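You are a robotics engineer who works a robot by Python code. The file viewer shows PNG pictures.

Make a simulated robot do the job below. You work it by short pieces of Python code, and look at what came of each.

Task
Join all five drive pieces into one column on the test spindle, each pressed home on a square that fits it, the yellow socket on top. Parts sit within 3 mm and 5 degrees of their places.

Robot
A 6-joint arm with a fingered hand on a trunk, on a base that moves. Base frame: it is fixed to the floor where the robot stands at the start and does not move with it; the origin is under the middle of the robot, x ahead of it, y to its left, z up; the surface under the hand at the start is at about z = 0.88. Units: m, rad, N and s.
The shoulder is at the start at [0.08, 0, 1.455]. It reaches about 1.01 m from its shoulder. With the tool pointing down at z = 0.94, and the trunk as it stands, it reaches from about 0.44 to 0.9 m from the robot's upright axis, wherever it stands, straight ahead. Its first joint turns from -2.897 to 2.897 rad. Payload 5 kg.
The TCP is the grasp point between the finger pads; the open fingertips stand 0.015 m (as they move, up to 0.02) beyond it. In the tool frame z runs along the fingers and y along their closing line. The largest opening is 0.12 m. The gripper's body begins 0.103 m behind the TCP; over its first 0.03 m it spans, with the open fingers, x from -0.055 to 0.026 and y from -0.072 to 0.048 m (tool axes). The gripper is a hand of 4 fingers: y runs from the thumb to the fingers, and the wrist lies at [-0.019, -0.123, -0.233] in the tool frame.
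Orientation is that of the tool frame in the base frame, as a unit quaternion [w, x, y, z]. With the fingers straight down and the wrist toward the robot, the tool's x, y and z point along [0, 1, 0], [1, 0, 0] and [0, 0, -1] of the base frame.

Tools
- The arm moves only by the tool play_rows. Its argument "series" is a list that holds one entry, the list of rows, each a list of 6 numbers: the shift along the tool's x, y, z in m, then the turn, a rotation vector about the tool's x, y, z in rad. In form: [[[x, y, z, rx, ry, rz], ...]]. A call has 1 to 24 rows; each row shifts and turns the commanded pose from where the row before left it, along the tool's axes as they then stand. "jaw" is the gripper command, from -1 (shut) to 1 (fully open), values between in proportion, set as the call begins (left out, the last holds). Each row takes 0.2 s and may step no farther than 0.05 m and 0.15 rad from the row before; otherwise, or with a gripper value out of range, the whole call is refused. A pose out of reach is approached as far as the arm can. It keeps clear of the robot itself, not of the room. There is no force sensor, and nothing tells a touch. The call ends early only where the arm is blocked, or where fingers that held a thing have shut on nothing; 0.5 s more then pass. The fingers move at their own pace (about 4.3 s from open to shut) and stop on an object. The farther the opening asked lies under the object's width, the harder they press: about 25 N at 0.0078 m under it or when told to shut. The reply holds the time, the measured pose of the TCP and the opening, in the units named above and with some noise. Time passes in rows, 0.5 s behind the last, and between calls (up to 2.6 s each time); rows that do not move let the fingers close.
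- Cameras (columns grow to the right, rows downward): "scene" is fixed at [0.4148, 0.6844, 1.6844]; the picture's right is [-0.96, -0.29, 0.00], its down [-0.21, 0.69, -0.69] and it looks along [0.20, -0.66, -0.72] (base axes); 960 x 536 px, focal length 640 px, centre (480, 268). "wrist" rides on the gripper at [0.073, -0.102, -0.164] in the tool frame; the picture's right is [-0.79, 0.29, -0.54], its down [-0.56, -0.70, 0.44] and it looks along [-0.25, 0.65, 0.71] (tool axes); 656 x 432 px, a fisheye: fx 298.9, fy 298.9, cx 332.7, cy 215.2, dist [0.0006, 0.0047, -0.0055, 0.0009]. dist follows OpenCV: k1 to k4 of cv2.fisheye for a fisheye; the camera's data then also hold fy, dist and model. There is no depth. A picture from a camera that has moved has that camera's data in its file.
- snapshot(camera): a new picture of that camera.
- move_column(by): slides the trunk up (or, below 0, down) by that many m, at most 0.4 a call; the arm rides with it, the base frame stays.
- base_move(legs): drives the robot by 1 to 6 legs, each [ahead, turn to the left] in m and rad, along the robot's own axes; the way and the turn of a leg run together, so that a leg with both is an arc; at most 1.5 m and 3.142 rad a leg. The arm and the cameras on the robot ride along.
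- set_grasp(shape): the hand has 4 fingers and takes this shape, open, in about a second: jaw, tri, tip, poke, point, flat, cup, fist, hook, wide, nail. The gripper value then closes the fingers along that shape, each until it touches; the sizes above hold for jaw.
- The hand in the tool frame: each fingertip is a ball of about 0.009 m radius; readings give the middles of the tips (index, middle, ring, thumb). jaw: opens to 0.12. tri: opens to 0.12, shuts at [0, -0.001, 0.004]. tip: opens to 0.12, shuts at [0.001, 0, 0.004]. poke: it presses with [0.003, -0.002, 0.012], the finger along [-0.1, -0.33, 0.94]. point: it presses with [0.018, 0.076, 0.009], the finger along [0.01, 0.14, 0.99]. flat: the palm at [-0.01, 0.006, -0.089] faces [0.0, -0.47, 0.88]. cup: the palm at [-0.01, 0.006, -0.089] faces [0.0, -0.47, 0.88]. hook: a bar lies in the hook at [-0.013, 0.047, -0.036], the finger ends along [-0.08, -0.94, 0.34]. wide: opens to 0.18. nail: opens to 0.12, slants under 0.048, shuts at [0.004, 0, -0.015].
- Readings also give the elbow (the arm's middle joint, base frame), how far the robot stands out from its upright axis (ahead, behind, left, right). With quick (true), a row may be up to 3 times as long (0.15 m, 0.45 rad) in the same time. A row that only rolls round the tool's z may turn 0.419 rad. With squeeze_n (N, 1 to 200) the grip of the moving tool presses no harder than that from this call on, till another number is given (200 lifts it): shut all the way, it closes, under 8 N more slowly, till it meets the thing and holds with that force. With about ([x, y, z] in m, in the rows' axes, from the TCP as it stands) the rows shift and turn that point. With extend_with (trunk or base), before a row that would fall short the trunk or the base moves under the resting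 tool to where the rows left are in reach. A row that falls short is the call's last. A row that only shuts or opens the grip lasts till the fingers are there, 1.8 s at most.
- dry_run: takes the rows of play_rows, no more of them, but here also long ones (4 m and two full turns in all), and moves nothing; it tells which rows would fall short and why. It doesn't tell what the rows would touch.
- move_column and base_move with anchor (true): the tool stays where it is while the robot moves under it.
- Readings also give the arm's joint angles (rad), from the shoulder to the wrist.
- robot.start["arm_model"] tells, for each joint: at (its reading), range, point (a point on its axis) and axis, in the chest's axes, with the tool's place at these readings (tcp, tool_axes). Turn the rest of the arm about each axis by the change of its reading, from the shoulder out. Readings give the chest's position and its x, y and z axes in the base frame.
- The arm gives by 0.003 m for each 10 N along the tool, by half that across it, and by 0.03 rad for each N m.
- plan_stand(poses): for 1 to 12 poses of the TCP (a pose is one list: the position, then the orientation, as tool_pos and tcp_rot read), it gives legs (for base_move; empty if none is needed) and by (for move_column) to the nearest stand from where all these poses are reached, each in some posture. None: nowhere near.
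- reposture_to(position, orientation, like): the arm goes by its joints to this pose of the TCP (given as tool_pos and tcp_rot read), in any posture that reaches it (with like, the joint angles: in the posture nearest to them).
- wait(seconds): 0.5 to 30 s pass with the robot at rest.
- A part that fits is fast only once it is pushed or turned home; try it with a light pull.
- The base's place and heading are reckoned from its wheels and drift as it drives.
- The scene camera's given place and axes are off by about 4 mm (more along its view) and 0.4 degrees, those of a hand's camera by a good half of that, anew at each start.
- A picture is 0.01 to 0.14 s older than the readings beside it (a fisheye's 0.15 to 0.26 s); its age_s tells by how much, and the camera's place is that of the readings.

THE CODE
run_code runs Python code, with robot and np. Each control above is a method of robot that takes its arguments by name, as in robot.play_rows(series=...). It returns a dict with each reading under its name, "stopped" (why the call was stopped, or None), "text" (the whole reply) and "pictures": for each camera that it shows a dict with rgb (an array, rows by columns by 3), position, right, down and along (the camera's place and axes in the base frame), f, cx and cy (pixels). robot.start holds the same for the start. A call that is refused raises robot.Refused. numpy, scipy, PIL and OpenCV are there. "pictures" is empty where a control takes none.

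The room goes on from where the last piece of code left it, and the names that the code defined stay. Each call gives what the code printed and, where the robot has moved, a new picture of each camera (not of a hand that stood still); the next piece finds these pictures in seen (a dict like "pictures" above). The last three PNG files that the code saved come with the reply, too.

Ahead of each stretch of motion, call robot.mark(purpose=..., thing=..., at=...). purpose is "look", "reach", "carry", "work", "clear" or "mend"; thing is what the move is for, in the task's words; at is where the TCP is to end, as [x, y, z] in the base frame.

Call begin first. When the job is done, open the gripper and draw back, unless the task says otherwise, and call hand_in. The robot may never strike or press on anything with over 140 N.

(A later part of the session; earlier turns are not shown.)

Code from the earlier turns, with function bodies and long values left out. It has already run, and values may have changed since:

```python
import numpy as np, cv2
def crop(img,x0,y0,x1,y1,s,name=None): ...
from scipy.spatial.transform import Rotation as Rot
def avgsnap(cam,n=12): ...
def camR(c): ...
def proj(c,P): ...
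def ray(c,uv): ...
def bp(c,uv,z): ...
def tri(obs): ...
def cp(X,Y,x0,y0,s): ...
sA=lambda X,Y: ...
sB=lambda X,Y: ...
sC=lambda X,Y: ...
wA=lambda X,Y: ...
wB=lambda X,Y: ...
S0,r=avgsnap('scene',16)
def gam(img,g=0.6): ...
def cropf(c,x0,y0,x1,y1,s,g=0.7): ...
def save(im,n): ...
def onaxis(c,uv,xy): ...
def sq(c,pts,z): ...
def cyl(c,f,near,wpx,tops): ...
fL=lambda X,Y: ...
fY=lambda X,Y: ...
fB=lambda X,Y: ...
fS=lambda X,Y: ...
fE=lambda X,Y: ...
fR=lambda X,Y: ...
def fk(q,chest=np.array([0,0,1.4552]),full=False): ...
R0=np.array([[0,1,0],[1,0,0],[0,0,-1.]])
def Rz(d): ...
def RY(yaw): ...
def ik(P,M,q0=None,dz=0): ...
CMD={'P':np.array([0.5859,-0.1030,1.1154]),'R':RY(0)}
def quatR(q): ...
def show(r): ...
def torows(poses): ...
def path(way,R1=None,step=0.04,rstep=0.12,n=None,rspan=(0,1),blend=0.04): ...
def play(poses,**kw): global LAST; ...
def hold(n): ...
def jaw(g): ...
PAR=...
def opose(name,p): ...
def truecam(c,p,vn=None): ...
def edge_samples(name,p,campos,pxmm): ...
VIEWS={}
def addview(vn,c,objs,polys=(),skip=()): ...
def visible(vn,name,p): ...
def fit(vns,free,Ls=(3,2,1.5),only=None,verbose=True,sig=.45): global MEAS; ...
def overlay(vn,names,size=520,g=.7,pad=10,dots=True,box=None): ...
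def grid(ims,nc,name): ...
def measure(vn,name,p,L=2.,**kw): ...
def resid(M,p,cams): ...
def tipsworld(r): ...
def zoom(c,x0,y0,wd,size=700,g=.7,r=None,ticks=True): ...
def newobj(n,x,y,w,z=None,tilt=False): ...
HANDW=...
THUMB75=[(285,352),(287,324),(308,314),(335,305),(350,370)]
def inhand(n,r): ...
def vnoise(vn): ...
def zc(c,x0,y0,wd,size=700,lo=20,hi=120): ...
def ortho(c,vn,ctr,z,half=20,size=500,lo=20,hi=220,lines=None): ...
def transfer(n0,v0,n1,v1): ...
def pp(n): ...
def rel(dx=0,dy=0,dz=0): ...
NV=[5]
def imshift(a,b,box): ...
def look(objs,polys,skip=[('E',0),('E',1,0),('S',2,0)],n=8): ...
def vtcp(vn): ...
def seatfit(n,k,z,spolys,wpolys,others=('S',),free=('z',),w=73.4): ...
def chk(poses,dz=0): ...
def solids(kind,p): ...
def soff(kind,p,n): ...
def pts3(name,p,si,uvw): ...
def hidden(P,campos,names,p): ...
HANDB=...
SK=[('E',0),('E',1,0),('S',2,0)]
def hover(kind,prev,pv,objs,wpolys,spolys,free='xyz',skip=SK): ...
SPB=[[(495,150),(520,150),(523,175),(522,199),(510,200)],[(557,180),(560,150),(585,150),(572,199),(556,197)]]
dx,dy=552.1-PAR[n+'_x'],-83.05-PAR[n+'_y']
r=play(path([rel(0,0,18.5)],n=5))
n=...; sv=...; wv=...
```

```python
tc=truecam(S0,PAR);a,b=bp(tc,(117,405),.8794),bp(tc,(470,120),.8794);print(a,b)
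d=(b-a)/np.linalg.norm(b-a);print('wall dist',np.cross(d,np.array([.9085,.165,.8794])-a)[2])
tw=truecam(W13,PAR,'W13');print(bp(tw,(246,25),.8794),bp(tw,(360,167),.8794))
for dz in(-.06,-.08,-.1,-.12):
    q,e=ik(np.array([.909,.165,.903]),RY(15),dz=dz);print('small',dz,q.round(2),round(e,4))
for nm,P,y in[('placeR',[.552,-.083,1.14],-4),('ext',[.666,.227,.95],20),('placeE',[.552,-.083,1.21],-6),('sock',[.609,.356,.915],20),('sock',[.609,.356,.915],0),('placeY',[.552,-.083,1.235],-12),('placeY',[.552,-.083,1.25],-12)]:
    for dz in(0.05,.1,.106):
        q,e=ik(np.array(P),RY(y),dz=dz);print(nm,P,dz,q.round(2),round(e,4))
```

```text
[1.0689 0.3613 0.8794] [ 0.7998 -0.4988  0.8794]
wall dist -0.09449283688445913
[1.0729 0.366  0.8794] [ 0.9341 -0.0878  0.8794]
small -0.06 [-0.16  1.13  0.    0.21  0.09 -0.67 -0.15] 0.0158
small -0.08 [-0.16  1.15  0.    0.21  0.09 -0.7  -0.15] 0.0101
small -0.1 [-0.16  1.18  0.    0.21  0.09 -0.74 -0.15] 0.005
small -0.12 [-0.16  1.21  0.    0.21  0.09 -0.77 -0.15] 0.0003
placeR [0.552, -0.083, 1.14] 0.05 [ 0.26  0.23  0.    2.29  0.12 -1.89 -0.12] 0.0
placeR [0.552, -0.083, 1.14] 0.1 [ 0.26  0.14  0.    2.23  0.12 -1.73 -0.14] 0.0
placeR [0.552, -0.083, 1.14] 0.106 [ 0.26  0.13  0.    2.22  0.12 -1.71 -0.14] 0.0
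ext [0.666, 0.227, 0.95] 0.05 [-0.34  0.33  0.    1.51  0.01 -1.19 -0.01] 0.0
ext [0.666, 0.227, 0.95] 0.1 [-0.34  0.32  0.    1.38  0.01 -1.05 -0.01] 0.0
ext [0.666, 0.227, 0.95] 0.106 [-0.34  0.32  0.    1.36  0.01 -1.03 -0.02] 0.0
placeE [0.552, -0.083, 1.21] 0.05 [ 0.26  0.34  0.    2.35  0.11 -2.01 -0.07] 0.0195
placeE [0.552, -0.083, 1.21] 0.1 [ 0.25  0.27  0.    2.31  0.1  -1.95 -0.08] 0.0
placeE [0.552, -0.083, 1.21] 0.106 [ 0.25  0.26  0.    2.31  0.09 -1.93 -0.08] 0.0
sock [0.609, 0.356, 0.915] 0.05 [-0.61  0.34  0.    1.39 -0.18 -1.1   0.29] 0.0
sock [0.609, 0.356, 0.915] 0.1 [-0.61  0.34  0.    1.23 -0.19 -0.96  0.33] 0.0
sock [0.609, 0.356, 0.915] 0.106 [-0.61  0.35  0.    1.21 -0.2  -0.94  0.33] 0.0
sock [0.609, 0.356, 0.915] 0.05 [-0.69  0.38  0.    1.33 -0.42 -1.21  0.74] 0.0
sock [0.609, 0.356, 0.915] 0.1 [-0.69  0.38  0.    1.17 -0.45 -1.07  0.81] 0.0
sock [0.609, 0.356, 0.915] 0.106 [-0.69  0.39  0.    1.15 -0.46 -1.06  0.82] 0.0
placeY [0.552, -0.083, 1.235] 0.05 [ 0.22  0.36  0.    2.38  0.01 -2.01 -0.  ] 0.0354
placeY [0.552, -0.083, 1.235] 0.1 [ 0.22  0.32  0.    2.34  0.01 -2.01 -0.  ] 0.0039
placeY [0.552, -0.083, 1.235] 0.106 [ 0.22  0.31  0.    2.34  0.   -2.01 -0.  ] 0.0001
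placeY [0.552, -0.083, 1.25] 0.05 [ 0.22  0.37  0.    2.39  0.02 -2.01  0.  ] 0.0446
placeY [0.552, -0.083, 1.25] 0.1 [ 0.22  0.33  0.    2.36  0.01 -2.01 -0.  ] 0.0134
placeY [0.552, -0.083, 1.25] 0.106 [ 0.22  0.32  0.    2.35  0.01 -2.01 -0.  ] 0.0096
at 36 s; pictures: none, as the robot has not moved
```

```python
for dz in(-.16,-.2):
    q,e=ik(np.array([.909,.165,.903]),RY(15),dz=dz);print('small',dz,q.round(2),round(e,4),fk(q,np.array([0,0,1.4552+dz]),True)[2][3:])
robot.mark(purpose='clear',thing='blue adapter (second drive piece)',at=[0.551,-0.083,1.046])
r=play([(rel(0,0,-3),CMD['R'])]*4,jaw=jaw(0.074))
n,wv,sv=hover('B',n,wv,['Lc','S','R','E','H','Y'],[HANDW,THUMB75,[(320,215),(323,236),(345,240),(365,250),(370,225)]],[],free=('x','y','z','w','tx','ty'))
assert r['finger_gap']>.066
ps=path([[0.551,-0.083,1.115],[0.908,0.165,1.148]],RY(15),rspan=(.25,.95),blend=.03)
assert chk(ps)<1e-3
robot.mark(purpose='reach',thing='small reducer (third drive piece)',at=[0.909,0.165,0.902])
r=play(ps)
print(r['text'])
```

```text
small -0.16 [-0.16  1.12  0.    0.52  0.07 -1.   -0.12] 0.0 [array([0.4578, 0.0604, 1.1511]), array([0.5676, 0.078 , 1.1201]), array([0.7952, 0.1144, 1.136 ]), array([0.836 , 0.1253, 1.0801])]
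small -0.2 [-0.16  1.12  0.    0.63  0.07 -1.11 -0.11] 0.0 [array([0.4583, 0.0605, 1.1124]), array([0.5708, 0.0785, 1.0941]), array([0.7952, 0.1144, 1.136 ]), array([0.836 , 0.1253, 1.0801])]
t 37.2 pos [ 0.5506 -0.0825  1.0457] err mm [-0.3  0.6 -0.3] roterr deg [-0.09  0.07  0.01] gap 0.0717 stopped None
   tips [[0.0109, 0.0454, 0.0043], [-0.0112, 0.0456, 0.005], [-0.0327, -0.0093, -0.0693], [0.0, -0.0456, 0.0045]] q [0.332, 0.175, 0.0, 2.201, 0.291, -1.778, -0.34] chest [0.0002, 0.0001, 1.4552]
view 17 (array([ 549.5 ,  -83.87, 1045.84]), array([0.02, 0.07, 8.99]))
B17 {'x': 550.64, 'y': -83.41, 'z': 992.46, 'w': 163.8, 'tx': -0.08, 'ty': -0.07}
B17_x=552.36±0.12, B17_y=-83.47±0.15, B17_z=991.45±0.13, B17_w=163.34±0.33, B17_tx=-0.19±0.15, B17_ty=-0.04±0.12
W17/B17:152,0.14 S17/B17:212,0.16
ik worst 0.0 margin 0.048 last q [-0.16  1.14  0.    0.71  0.07 -1.22 -0.11]
t 40.5 pos [0.9066 0.1653 1.1477] err mm [-1.4  0.3 -0.3] roterr deg [-0.04  0.32 -0.05] gap 0.0742 stopped None
   tips [[0.0109, 0.0454, 0.0043], [-0.0112, 0.0456, 0.005], [-0.0333, -0.0078, -0.0647], [-0.0001, -0.0474, 0.0043]] q [-0.159, 1.147, 0.0, 0.707, 0.066, -1.22, -0.105] chest [-0.0, 0.0003, 1.4551]
time: 40.5
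tool_pos: [0.9066, 0.1653, 1.1477]
tcp_rot: [-0.002, 0.609, 0.793, -0.002]
finger_gap: 0.0742
shape: tri
fingertips: [[0.0109, 0.0454, 0.0043], [-0.0112, 0.0456, 0.005], [-0.0333, -0.0078, -0.0647], [-0.0001, -0.0474, 0.0043]]
joint angles: [-0.159, 1.147, 0.0, 0.707, 0.066, -1.22, -0.105]
elbow: [0.4589, 0.0607, 1.3223]
joints allow a turn about the tool's z of: [0.698, -0.349]
trunk travel left (down, up): [-0.734, 0.106]
robot x, y, heading: [0.0021, 0.0, -0.003]
stands out: [0.995, 0.296, 0.338, 0.338]
chest position: [-0.0, 0.0003, 1.4551]
chest axes: [[1.0, 0.0, 0.0], [0.0, 1.0, 0.0], [0.0, 0.0, 1.0]]
at 41 s; pictures: scene, wrist
```

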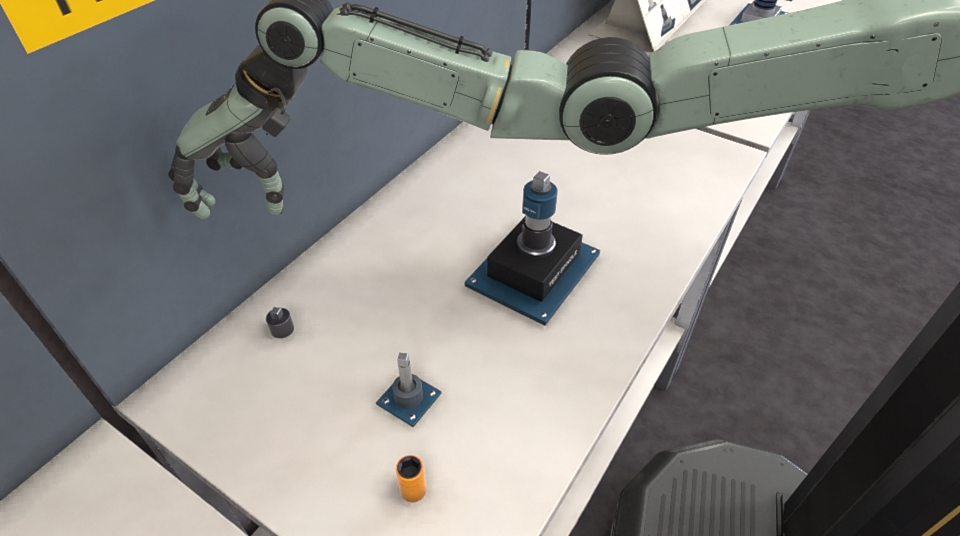

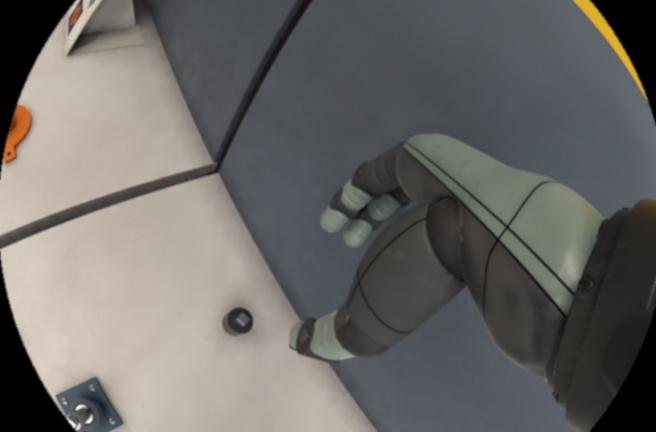

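```python
W18,_=avgsnap('wrist');S18,_=avgsnap('scene')
r=robot.move_column(by=-0.2);CMD['P']=CMD['P']+[0,0,-.2];show(r);LAST=r
W19,_=avgsnap('wrist');S19,_=avgsnap('scene');NV[0]=19
print(W19['age_s'])
addview('W19',W19,['R'],polys=[HANDW,THUMB75]);addview('W18',W18,['R','E','H'],polys=[HANDW,THUMB75],skip=SK)
fit(['W18'],vnoise('W18'),verbose=2);fit(['W19'],vnoise('W19'),verbose=2)
grid([overlay('W19','R',500),overlay('W19','R',500,dots=False),ortho(W19,'W19',(PAR['R_x'],PAR['R_y']),PAR['zt']+PAR['R_h']+PAR['R_s'],half=15,hi=160,lines=[(9,PAR['R_w'],(255,0,0))]),overlay('W18','R',500),overlay('W18','EH',500),zoom(S19,200,220,140,500,r=r)],3,'a.png')
```

```text
t 43.3 pos [0.9075 0.1644 0.948 ] err mm [-0.5 -0.6  0. ] roterr deg [ 0.14  0.18 -0.05] gap 0.0742 stopped None
   tips [[0.0109, 0.0454, 0.0043], [-0.0112, 0.0456, 0.005], [-0.0333, -0.0078, -0.0647], [-0.0001, -0.0474, 0.0043]] q [-0.159, 1.147, 0.0, 0.709, 0.068, -1.216, -0.105] chest [-0.0003, 0.0001, 1.2555]
0.175
W18_nx=-1.15±0.39, W18_ny=0.70±0.39, W18_nz=0.21±0.40, W18_na=-0.13±0.05, W18_nb=-0.25±0.05, W18_nc=-0.04±0.04
W18/R:107,0.15 W18/E:22,0.31 W18/H:71,0.19
W19_nx=-0.22±0.32, W19_ny=0.19±0.32, W19_nz=-0.19±0.36, W19_na=-0.02±0.07, W19_nb=0.00±0.08, W19_nc=-0.01±0.10
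W19/R:192,0.26
at 43 s; pictures: scene, wrist, a.png
```

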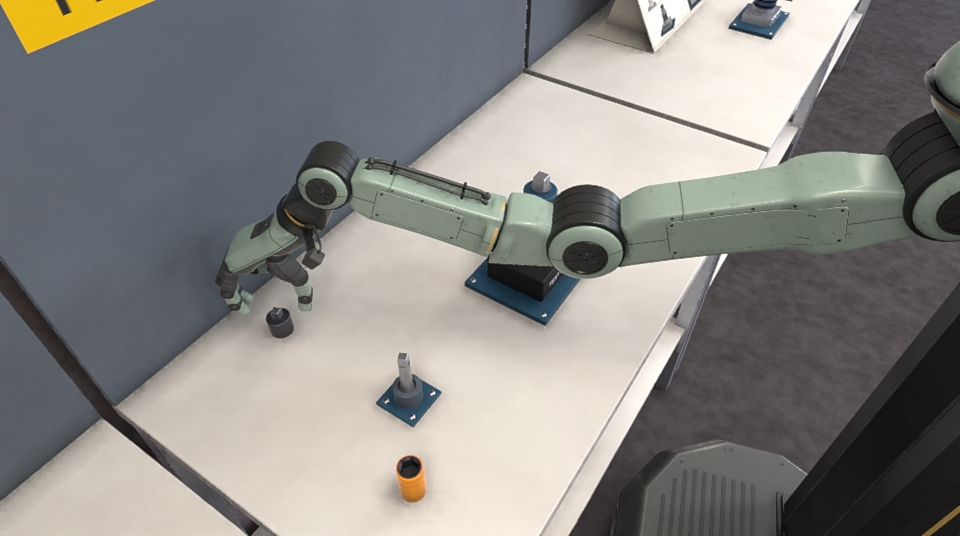

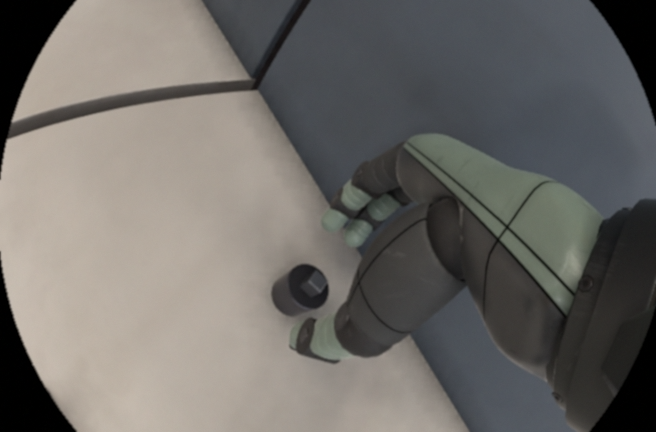

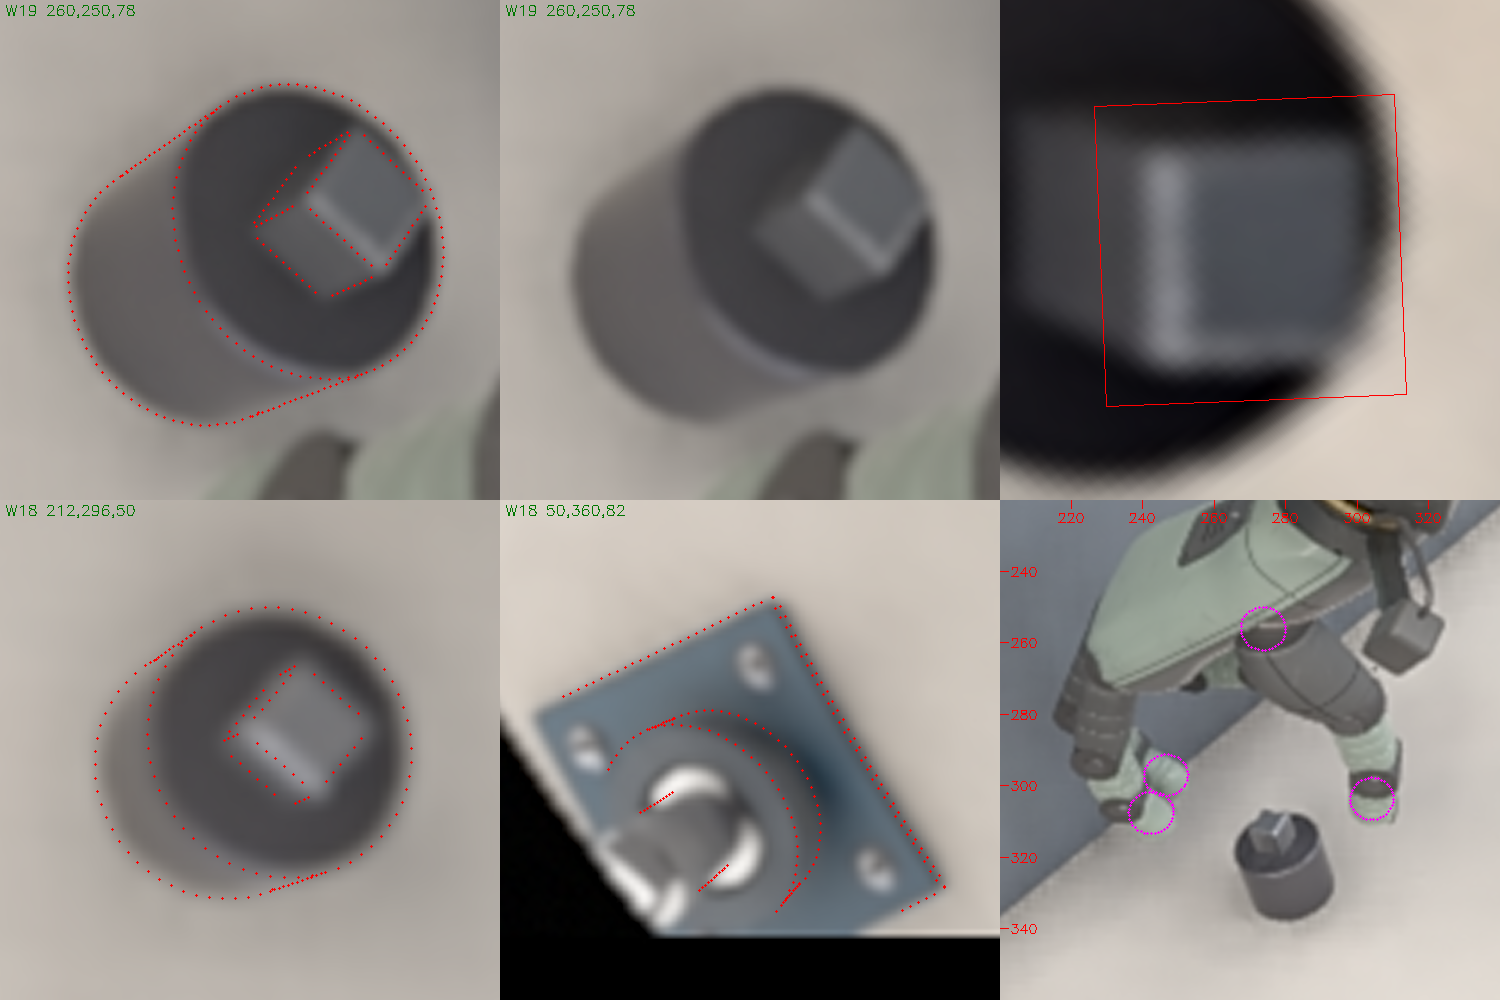

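```python
fit(['S0','W0','W1','W3','W13','W18','W19'],['R_r','R_h','R_a','R_s','R_x','R_y','R_w']+vnoise('W18')+vnoise('W19'),only=['R'],Ls=(2,1.5),verbose=2)
robot.mark(purpose='reach',thing='small reducer (third drive piece)',at=[0.909,0.165,0.902])
r=play(path([[0.9095,0.1658,0.935],[0.9095,0.1658,0.9025]],n=5,blend=.008),jaw=jaw(0.062))
S,_=avgsnap('scene',4);d=imshift(S19,S,(270,306,292,340));print(d)
if abs(r['tool_pos'][2]-.9025)<.003 and np.abs(d[0]).max()<1.5:
    r=play(hold(1),jaw=-1,squeeze_n=40)
W20,_=avgsnap('wrist');S20,_=avgsnap('scene');NV[0]=20
grid([zoom(W20,260,200,140,r=r),zoom(S20,230,270,90,r=r)],2,'a.png')
```

```text
R_r=18.74±0.05, R_h=33.59±0.17, R_a=6.28±0.07, R_s=14.05±0.21, R_x=908.48±0.11, R_y=165.05±0.08, R_w=2.30±1.19, W18_nx=-0.82±0.42, W18_ny=0.48±0.42, W18_nz=-0.26±0.47, W18_na=-0.16±0.06, W18_nb=-0.25±0.06, W18_nc=0.04±0.09, W19_nx=-0.10±0.32, W19_ny=0.10±0.32, W19_nz=-0.31±0.41, W19_na=-0.03±0.07, W19_nb=-0.02±0.08, W19_nc=-0.00±0.10
S0/R:106,0.10 W0/R:77,0.10 W1/R:79,0.11 W3/R:65,0.08 W13/R:75,0.13 W18/R:108,0.18 W19/R:194,0.19
t 44.6 pos [0.9086 0.1665 0.9012] err mm [-0.9  0.7 -1.3] roterr deg [ 0.05  0.25 -0.05] gap 0.0614 stopped None
   tips [[0.0114, 0.0402, 0.0046], [-0.0112, 0.0401, 0.0047], [-0.0333, -0.0078, -0.0647], [-0.0002, -0.0407, 0.0038]] q [-0.159, 1.127, 0.0, 0.609, 0.072, -1.101, -0.113] chest [0.0001, 0.0002, 1.2554]
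(array([ 0.03, -0.01]), 0.989)
t 46.7 pos [0.9088 0.1666 0.9011] err mm [-0.7  0.8 -1.4] roterr deg [ 0.14  0.18 -0.05] gap 0.0295 stopped None
   tips [[0.0122, 0.0218, 0.0049], [-0.0117, 0.0237, 0.0038], [-0.0324, -0.0082, -0.0719], [0.0002, -0.0254, 0.0034]] q [-0.159, 1.127, 0.0, 0.613, 0.072, -1.1, -0.113] chest [0.0002, 0.0002, 1.2554]
at 47 s; pictures: scene, wrist, a.png
```

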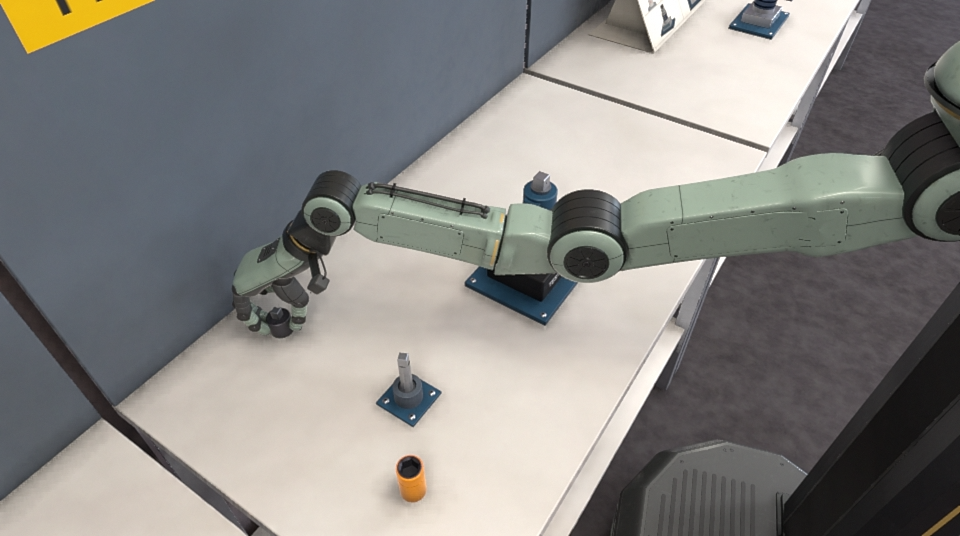

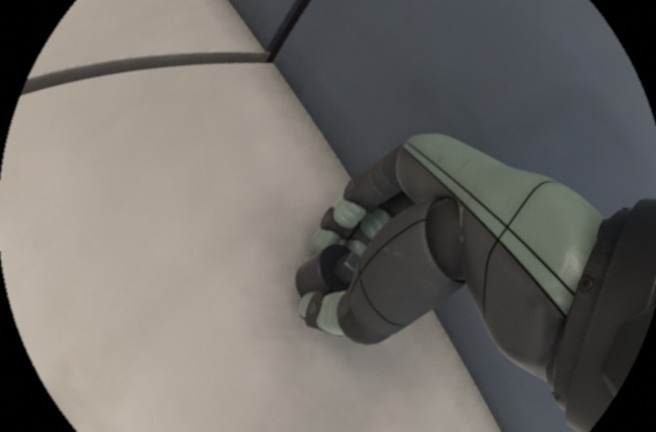

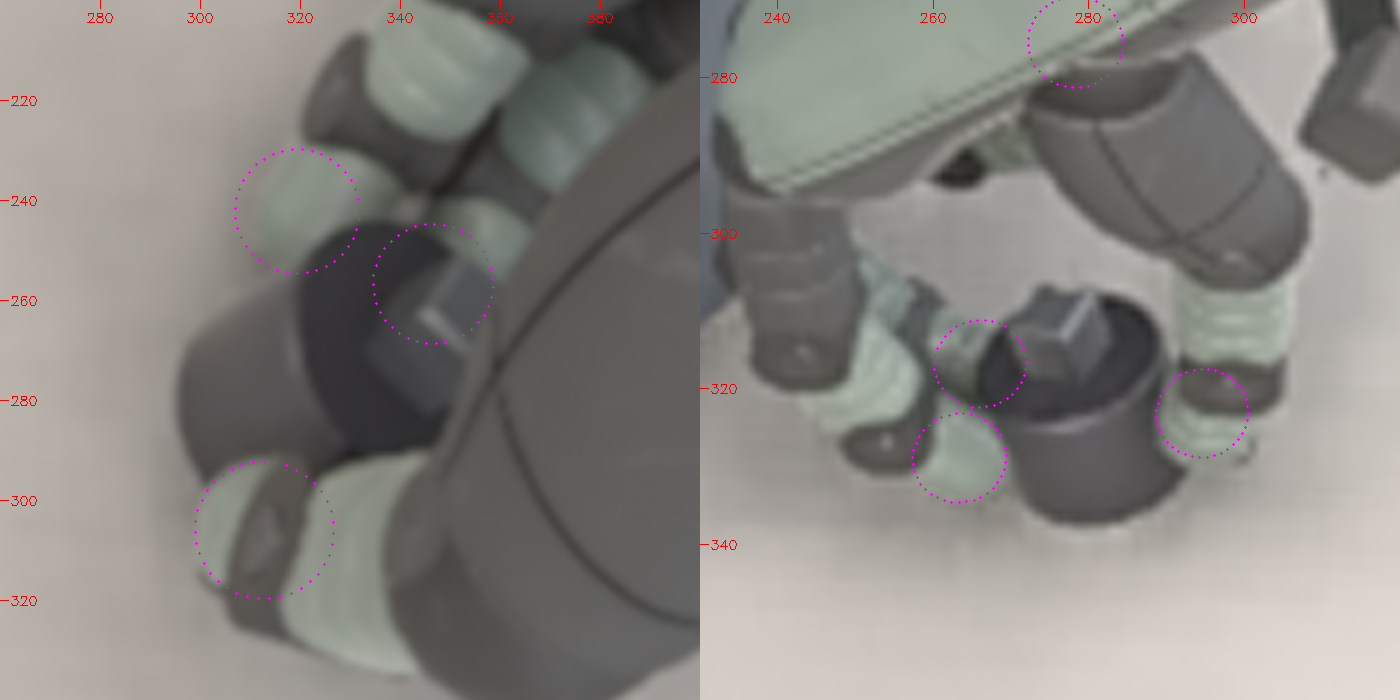

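```python
HANDS=[(410,128),(656,190),(656,432),(540,385),(497,352),(465,288),(420,325),(370,349),(335,338),(300,328),(296,310),(300,296),(310,289),(322,290),(344,287),(352,274),(357,260),(366,244),(380,230),(345,238),(318,240),(307,245),(320,205),(350,175),(400,145)]
fr=newobj('R20',PAR['R_x'],PAR['R_y'],PAR['R_w'],PAR['zt'],True)
addview('W20',W20,['R20'],polys=[HANDS]);addview('S20',S20,['R20'],polys=[[(289,316),(305,305),(305,330),(291,330),(288,324)],[(255,321),(266,321),(270,330),(268,336),(255,336)]])
fit(['S20','W20'],[f for f in fr if f!='R20_z']+vnoise('W20'),Ls=(3,2,1.5),verbose=2)
print(inhand('R20',r),imshift(S19,S20,(269,305,288,339)))
grid([overlay('S20',['R20'],500),overlay('W20',['R20'],500),ortho(W20,'W20',(PAR['R20_x'],PAR['R20_y']),PAR['zt']+PAR['R_h']+PAR['R_s'],half=15,hi=130,lines=[(9,PAR['R_w'],(255,0,0))]),zoom(S19,260,300,40,500),zoom(S20,260,300,40,500)],3,'a.png')
FB=newobj('Bc',552.3,-83.4,163.6,991.45,True)
addview('S18',S18,['Bc','Lc','S'],skip=SK);VIEWS['W17']['objs'][0]='Bc'
fit(['S18','W17'],FB,only=['Bc'],Ls=(2,1.5))
def top(n):
    O,T,w=opose(n,PAR);return O+T[:,2]*(PAR[n[0]+'_h']+PAR[n[0]+'_s'])
print(top('Bc'))
```

```text
R20_x=908.53±0.23, R20_y=164.33±0.21, R20_w=1.91±1.96, R20_tx=-0.43±0.28, R20_ty=0.29±0.34, W20_nx=-1.50±0.31, W20_ny=0.07±0.31, W20_nz=-0.21±0.48, W20_na=-0.01±0.08, W20_nb=-0.23±0.08, W20_nc=0.05±0.10
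S20/R20:92,0.21 W20/R20:96,0.27
(array([-2.1911, -0.7944, 21.6787]), array([[-0.2257,  0.9742,  0.0092],
       [ 0.9742,  0.2256,  0.0044],
       [ 0.0022,  0.0099, -0.9999]])) (array([-0.08, -0.13]), 0.972)
Bc_x=552.41±0.11, Bc_y=-83.46±0.15, Bc_w=163.42±0.31, Bc_z=991.44±0.13, Bc_tx=-0.20±0.14, Bc_ty=-0.13±0.12
S18/Bc:216,0.14 W17/Bc:152,0.14
[ 552.1872  -83.1321 1086.0973]
at 47 s; pictures: a.png
```

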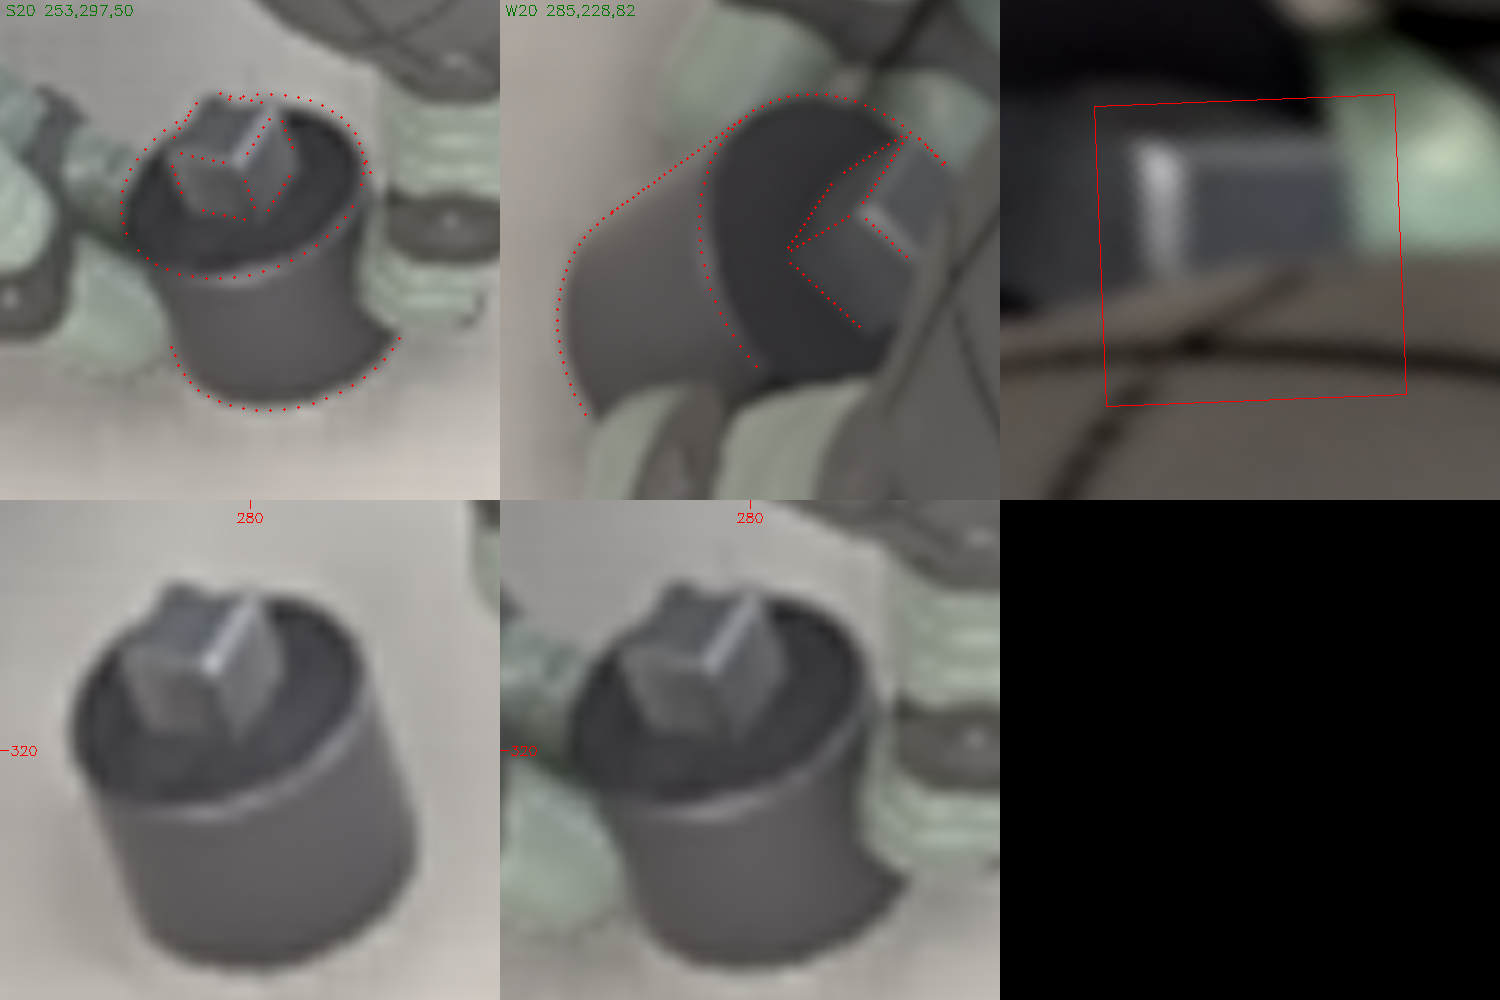

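```python
newobj('R20',PAR['R_x']+.15,PAR['R_y']-.3,2.1,PAR['zt'],True);fit(['W20'],vnoise('W20'),Ls=(2,1.5),verbose=2)
def vin(n,vn):
    p,rv=vtcp(vn);R=Rot.from_rotvec(np.radians(rv)).as_matrix()@R0;O,T,w=opose(n,PAR);return R.T@(O-p),R.T@T@Rz(w)
o,M=vin('R20','W20');print(o,M)
Rg=RY(-3.6);goal=(top('Bc')+[0,0,5]-Rg@o+[0.3,.7,.3])*1e-3;print(goal)
robot.mark(purpose='carry',thing='small reducer (third drive piece)',at=[float(x) for x in goal])
r=robot.move_column(by=0.24);CMD['P']=CMD['P']+[0,0,.24];show(r);LAST=r
ps=path([[goal[0],goal[1],1.138],goal],Rg,rspan=(.05,.9),blend=.03)
assert chk(ps,.04)<1e-3 and r['finger_gap']>.02
r=play(ps)
n,wv,sv=hover('R','R20','W20',['Bc','Lc','S','E','H','Y'],[HANDS],[])
grid([overlay(wv,[n,'Bc'],750,box=(235,220,140)),zoom(globals()[sv],500,130,90,750)],2,'a.png')
```

```text
W20_nx=-1.59±0.28, W20_ny=0.03±0.28, W20_nz=-0.37±0.44, W20_na=-0.01±0.08, W20_nb=-0.26±0.08, W20_nc=0.07±0.10
W20/R20:111,0.28
[-1.4079  0.695  20.8217] [[-0.2231  0.9748  0.006 ]
 [ 0.9748  0.2231 -0.0059]
 [-0.0071  0.0046 -1.    ]]
[ 0.5519 -0.081   1.1122]
t 50.8 pos [0.9101 0.1649 1.1401] err mm [ 0.6 -0.9 -2.4] roterr deg [ 0.14  0.18 -0.05] gap 0.0261 stopped None
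   tips [[0.0115, 0.0211, 0.0054], [-0.0126, 0.023, 0.0047], [-0.0339, -0.0046, -0.0779], [0.0002, -0.0254, 0.0034]] q [-0.159, 1.124, 0.0, 0.621, 0.07, -1.105, -0.113] chest [0.0011, 0.0012, 1.4941]
ik worst 0.0 margin 0.116 last q [ 0.26  0.2   0.    2.27  0.12 -1.83 -0.13]
t 53.9 pos [ 0.5521 -0.0804  1.1108] err mm [ 0.2  0.6 -1.4] roterr deg [-0.16  0.17 -0.21] gap 0.0255 stopped None
   tips [[0.0115, 0.0211, 0.0054], [-0.0126, 0.023, 0.0047], [-0.0339, -0.0046, -0.0779], [0.0002, -0.0249, 0.0019]] q [0.258, 0.195, 0.0, 2.271, 0.117, -1.831, -0.126] chest [0.0009, 0.0011, 1.4941]
view 21 (array([ 550.38,  -81.59, 1111.9 ]), array([ 0.07,  0.16, -3.71]))
R21 {'x': 550.92, 'y': -83.02, 'z': 1091.08, 'w': -16.61, 'tx': -0.3, 'ty': -0.15}
R21_x=552.06±0.14, R21_y=-83.84±0.11, R21_z=1087.88±0.19
W21/R21:111,0.39 S21/R21:119,0.34
at 54 s; pictures: scene, wrist, a.png
```

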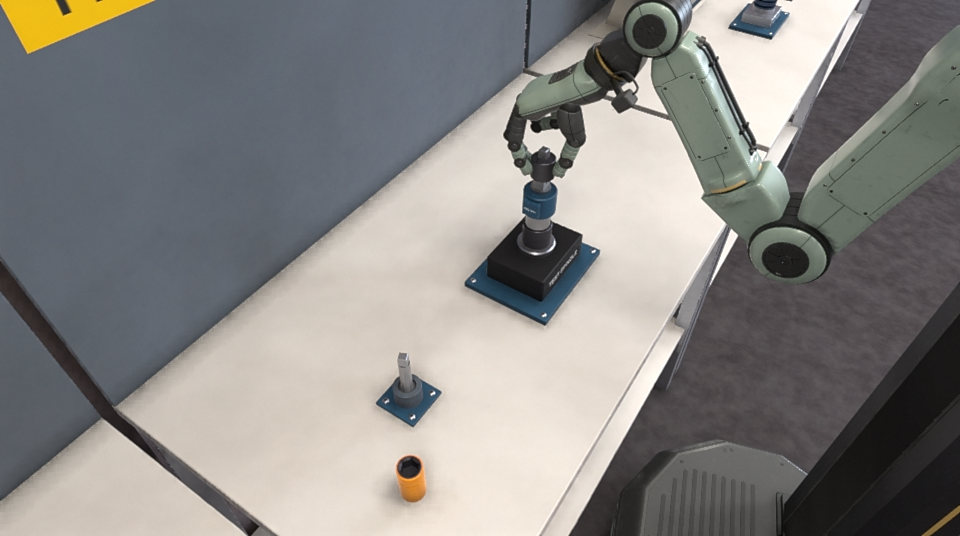

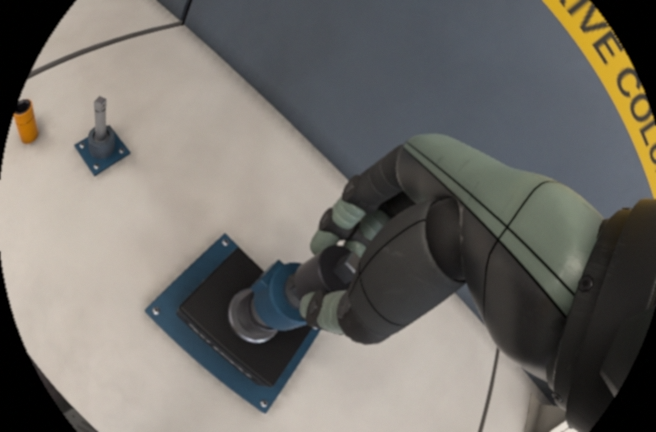

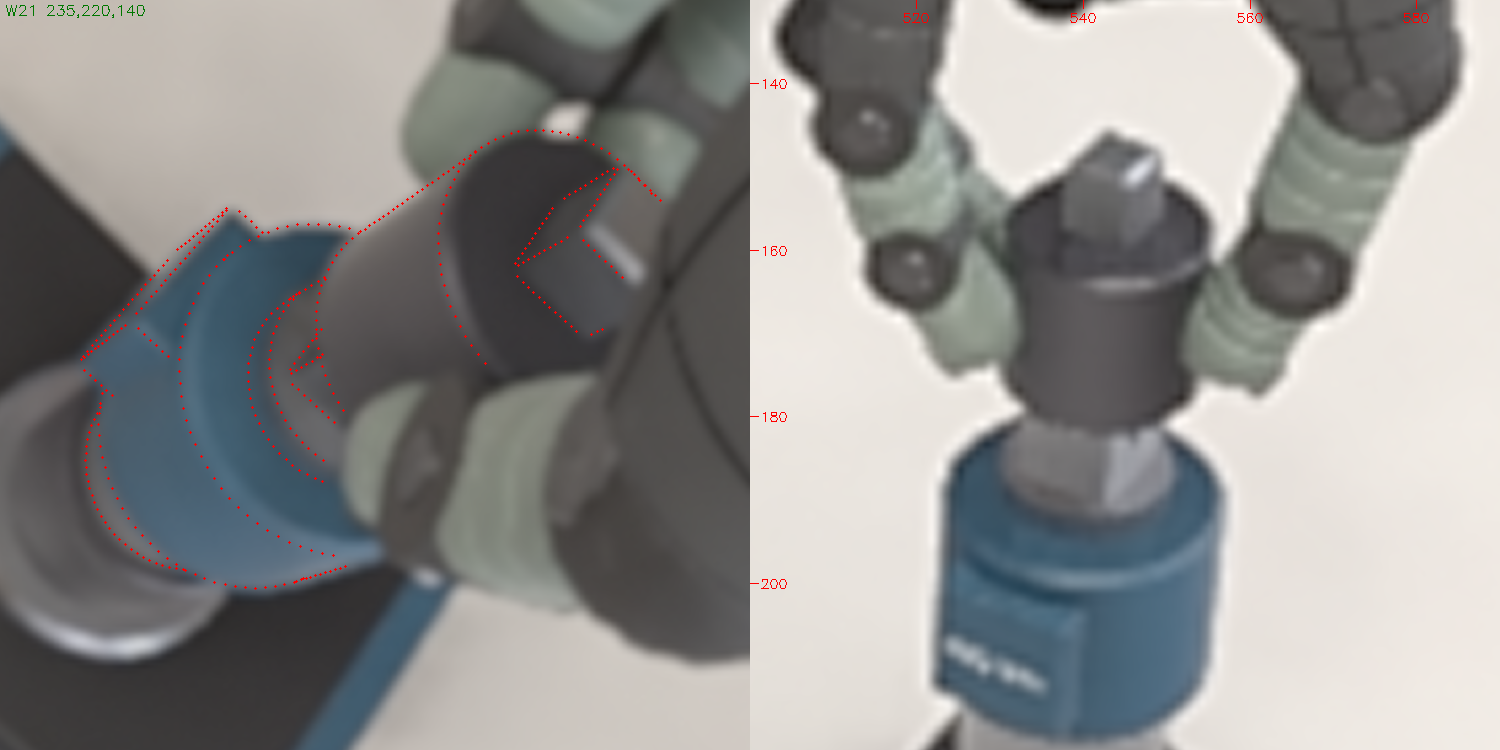

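```python
SPR=[[(505,135),(523,140),(531,155),(532,163),(534,168),(531,175),(520,177)],[(554,161),(565,140),(580,140),(565,179),(552,176),(550,169)]]
addview('S21',S21,['R21','Bc','Lc','S'],polys=SPR,skip=SK)
F6=lambda n:[n+'_'+f for f in('x','y','z','w','tx','ty')]
fit(['W21','S21'],F6('R21'),only=['R21'],Ls=(2.5,2,1.5))
print(vin('R21','W21'));print(imshift(W20,W21,(322,248,354,284)))
grid([zc(W20,285,230,80,500),zc(W21,285,230,80,500),overlay('W21',['R21'],500,box=(285,230,80)),overlay('S21',['R21'],500),overlay('S21',['Bc'],500),overlay('W21',['S'],500)],3,'a.png')
```

```text
R21_x=550.99±0.30, R21_y=-83.18±0.20, R21_z=1087.80±0.22, R21_w=-19.29±2.61, R21_tx=1.18±0.33, R21_ty=2.21±0.38
W21/R21:109,0.47 S21/R21:91,0.26
(array([-1.5776,  0.7751, 24.0991]), array([[-0.2683,  0.9632, -0.0169],
       [ 0.9625,  0.2688,  0.037 ],
       [ 0.0402, -0.0063, -0.9992]]))
(array([0.23, 0.46]), 0.951)
at 54 s; pictures: a.png
```

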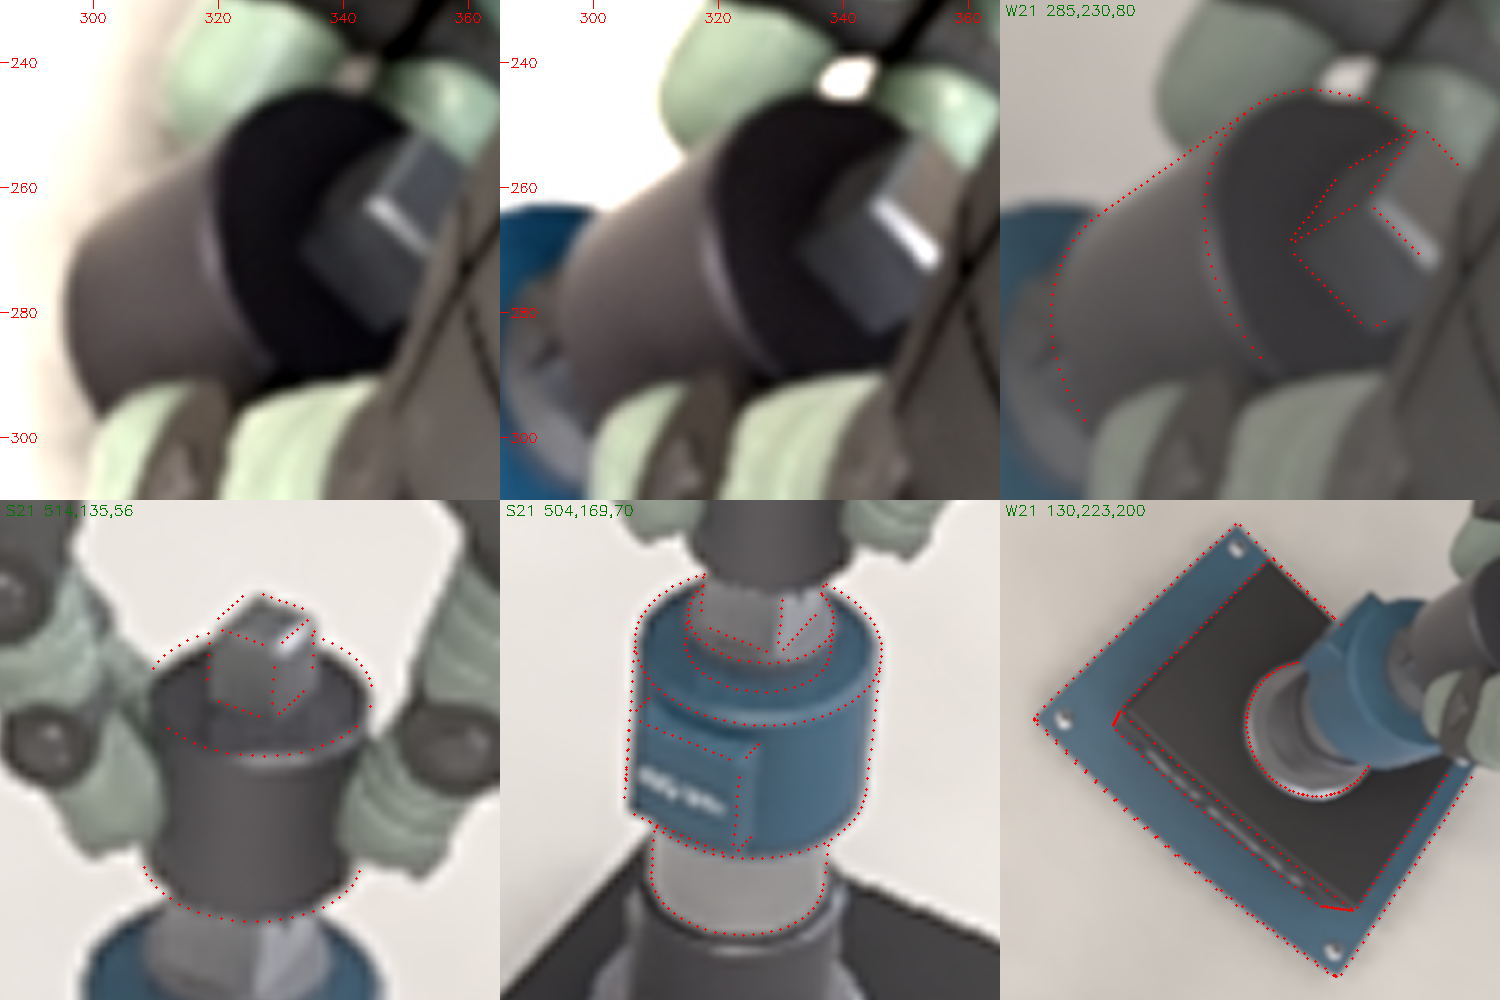

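```python
robot.mark(purpose='work',thing='small reducer onto the blue adapter',at=[0.552,-0.081,1.089])
r=play(path([rel(.6,.4,-1),rel(.6,.4,-10)],n=4,blend=.001))
S,_=avgsnap('scene',4);d=imshift(S21,S,(534,145,554,168));print(d)
if r['tool_pos'][2]-CMD['P'][2]<.0015:
    r=play(path([rel(0,0,-25)],n=7))
n,wv,sv=hover('R','R21','W21',['Bc','Lc','S','E','H','Y'],[HANDS],[np.array(p)+[0,12] for p in SPR],free=('x','y','z','w','tx','ty'))
grid([overlay(wv,[n,'Bc'],750,box=(235,220,140)),overlay(sv,[n,'Bc'],750,box=(500,130,90))],2,'a.png')
```

```text
t 54.8 pos [ 0.5527 -0.0812  1.1007] err mm [ 0.2 -0.6 -1.5] roterr deg [-0.32  0.17 -0.21] gap 0.0254 stopped None
   tips [[0.0115, 0.0211, 0.0054], [-0.0126, 0.023, 0.0047], [-0.0339, -0.0046, -0.0779], [0.0002, -0.0249, 0.0019]] q [0.257, 0.182, 0.0, 2.257, 0.113, -1.803, -0.129] chest [0.0009, 0.0008, 1.4941]
(array([-1.3 ,  4.95]), 0.99)
t 56.6 pos [ 0.5515 -0.0806  1.0887] err mm [-1.  -0.  11.5] roterr deg [-0.34 -0.48 -0.21] gap 0.0282 stopped None
   tips [[0.0111, 0.0203, 0.0037], [-0.0116, 0.0227, 0.0043], [-0.0339, -0.0046, -0.0779], [0.0002, -0.0249, 0.0019]] q [0.257, 0.152, 0.0, 2.238, 0.113, -1.744, -0.136] chest [-0.0027, -0.0002, 1.494]
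view 22 (array([ 551.24,  -81.09, 1088.85]), array([-0.17, -0.47, -3.72]))
R22 {'x': 552.11, 'y': -82.79, 'z': 1064.75, 'w': -19.3, 'tx': 0.92, 'ty': 1.59}
R22_x=551.89±0.32, R22_y=-82.87±0.21, R22_z=1067.83±0.22, R22_w=-15.65±1.52, R22_tx=0.51±0.30, R22_ty=0.59±0.40
W22/R22:111,0.25 S22/R22:86,0.20
at 57 s; pictures: scene, wrist, a.png
```

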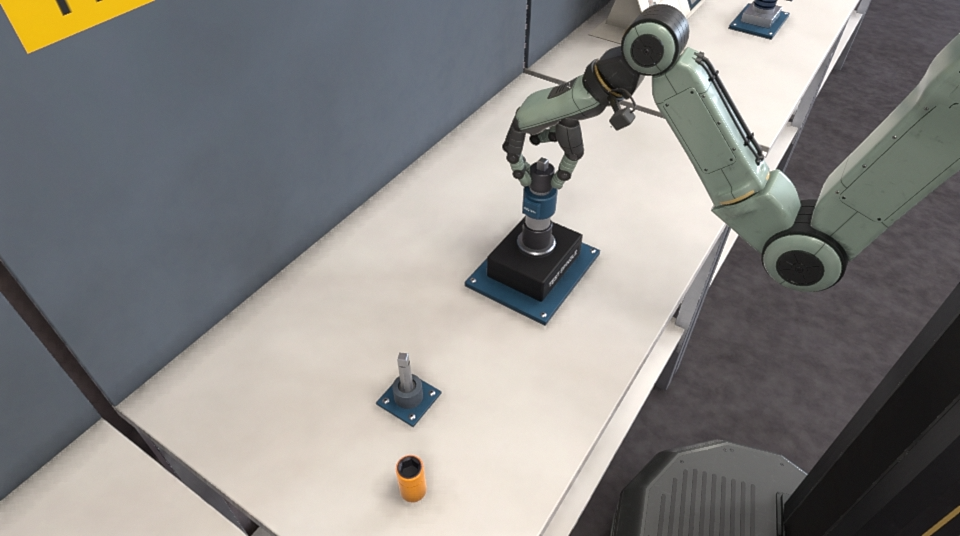

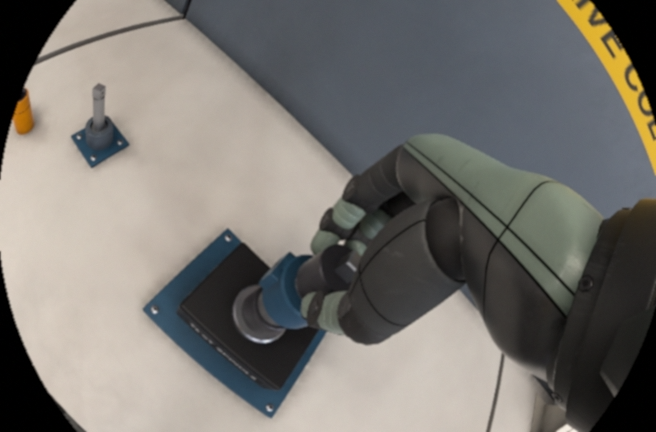

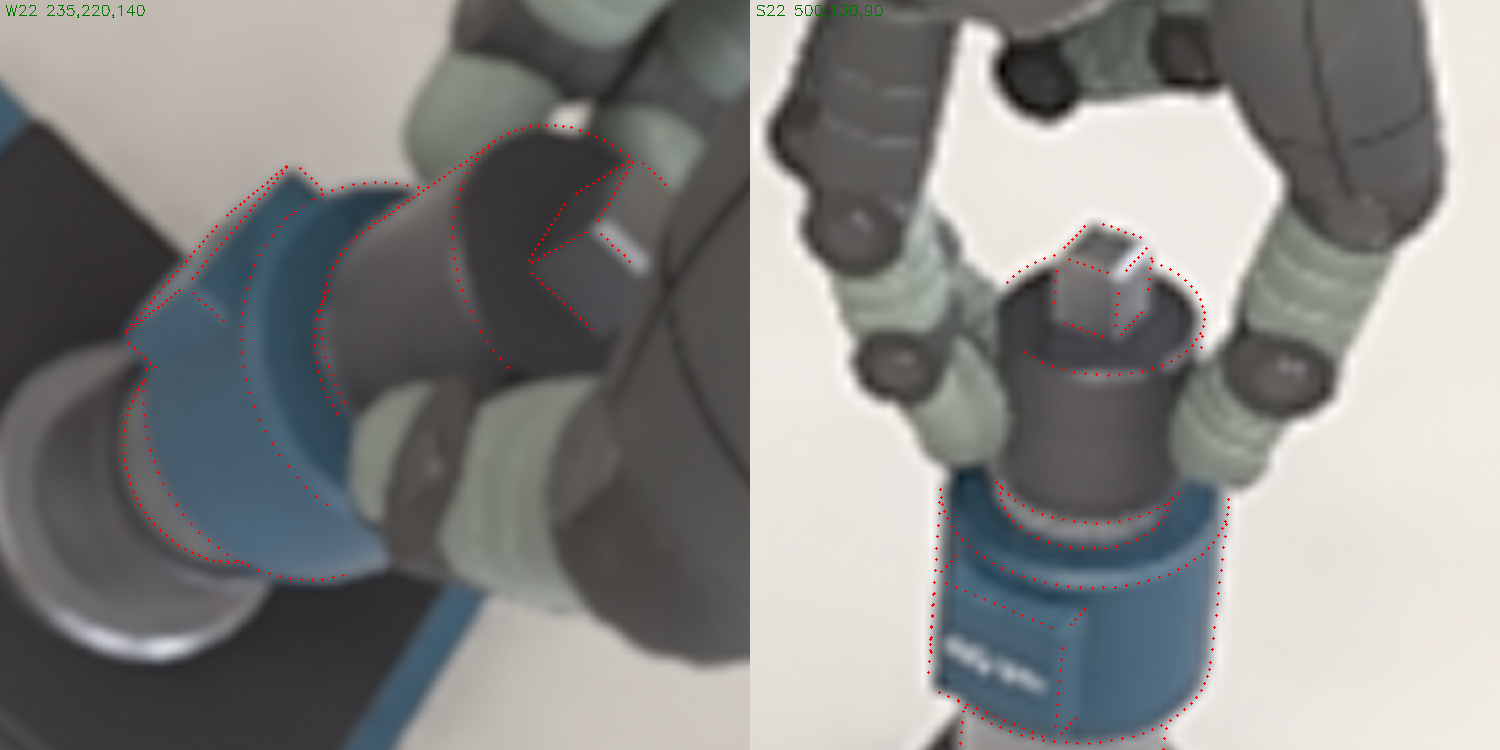

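```python
robot.mark(purpose='work',thing='light pull on the small reducer',at=[0.552,-0.081,1.091])
r=play(path([rel(0,0,17.5)],n=5))
n,wv,sv=hover('R',n,wv,['Bc','Lc','S','E','H','Y'],[HANDS],[np.array(p)+[0,12] for p in SPR],free=('x','y','z','w','tx','ty'))
print(imshift(S22,S23,(532,155,553,200)))
```

```text
t 57.8 pos [ 0.5517 -0.0806  1.0904] err mm [-0.8 -0.  -4.3] roterr deg [-0.15  0.33 -0.05] gap 0.0268 stopped None
   tips [[0.0111, 0.0203, 0.0037], [-0.0121, 0.0244, 0.005], [-0.0339, -0.0046, -0.0779], [0.0002, -0.0249, 0.0019]] q [0.258, 0.161, 0.0, 2.246, 0.117, -1.772, -0.134] chest [0.0012, -0.0011, 1.4943]
view 23 (array([ 551.18,  -81.08, 1090.06]), array([-0.08,  0.35, -3.58]))
R23 {'x': 551.52, 'y': -82.81, 'z': 1069.03, 'w': -15.51, 'tx': 0.63, 'ty': 1.41}
R23_x=550.91±0.31, R23_y=-82.45±0.20, R23_z=1067.86±0.23, R23_w=-16.80±2.31, R23_tx=1.61±0.30, R23_ty=2.91±0.45
W23/R23:116,0.38 S23/R23:84,0.19
(array([-0.02, -0.03]), 0.998)
at 58 s; pictures: scene, wrist
```

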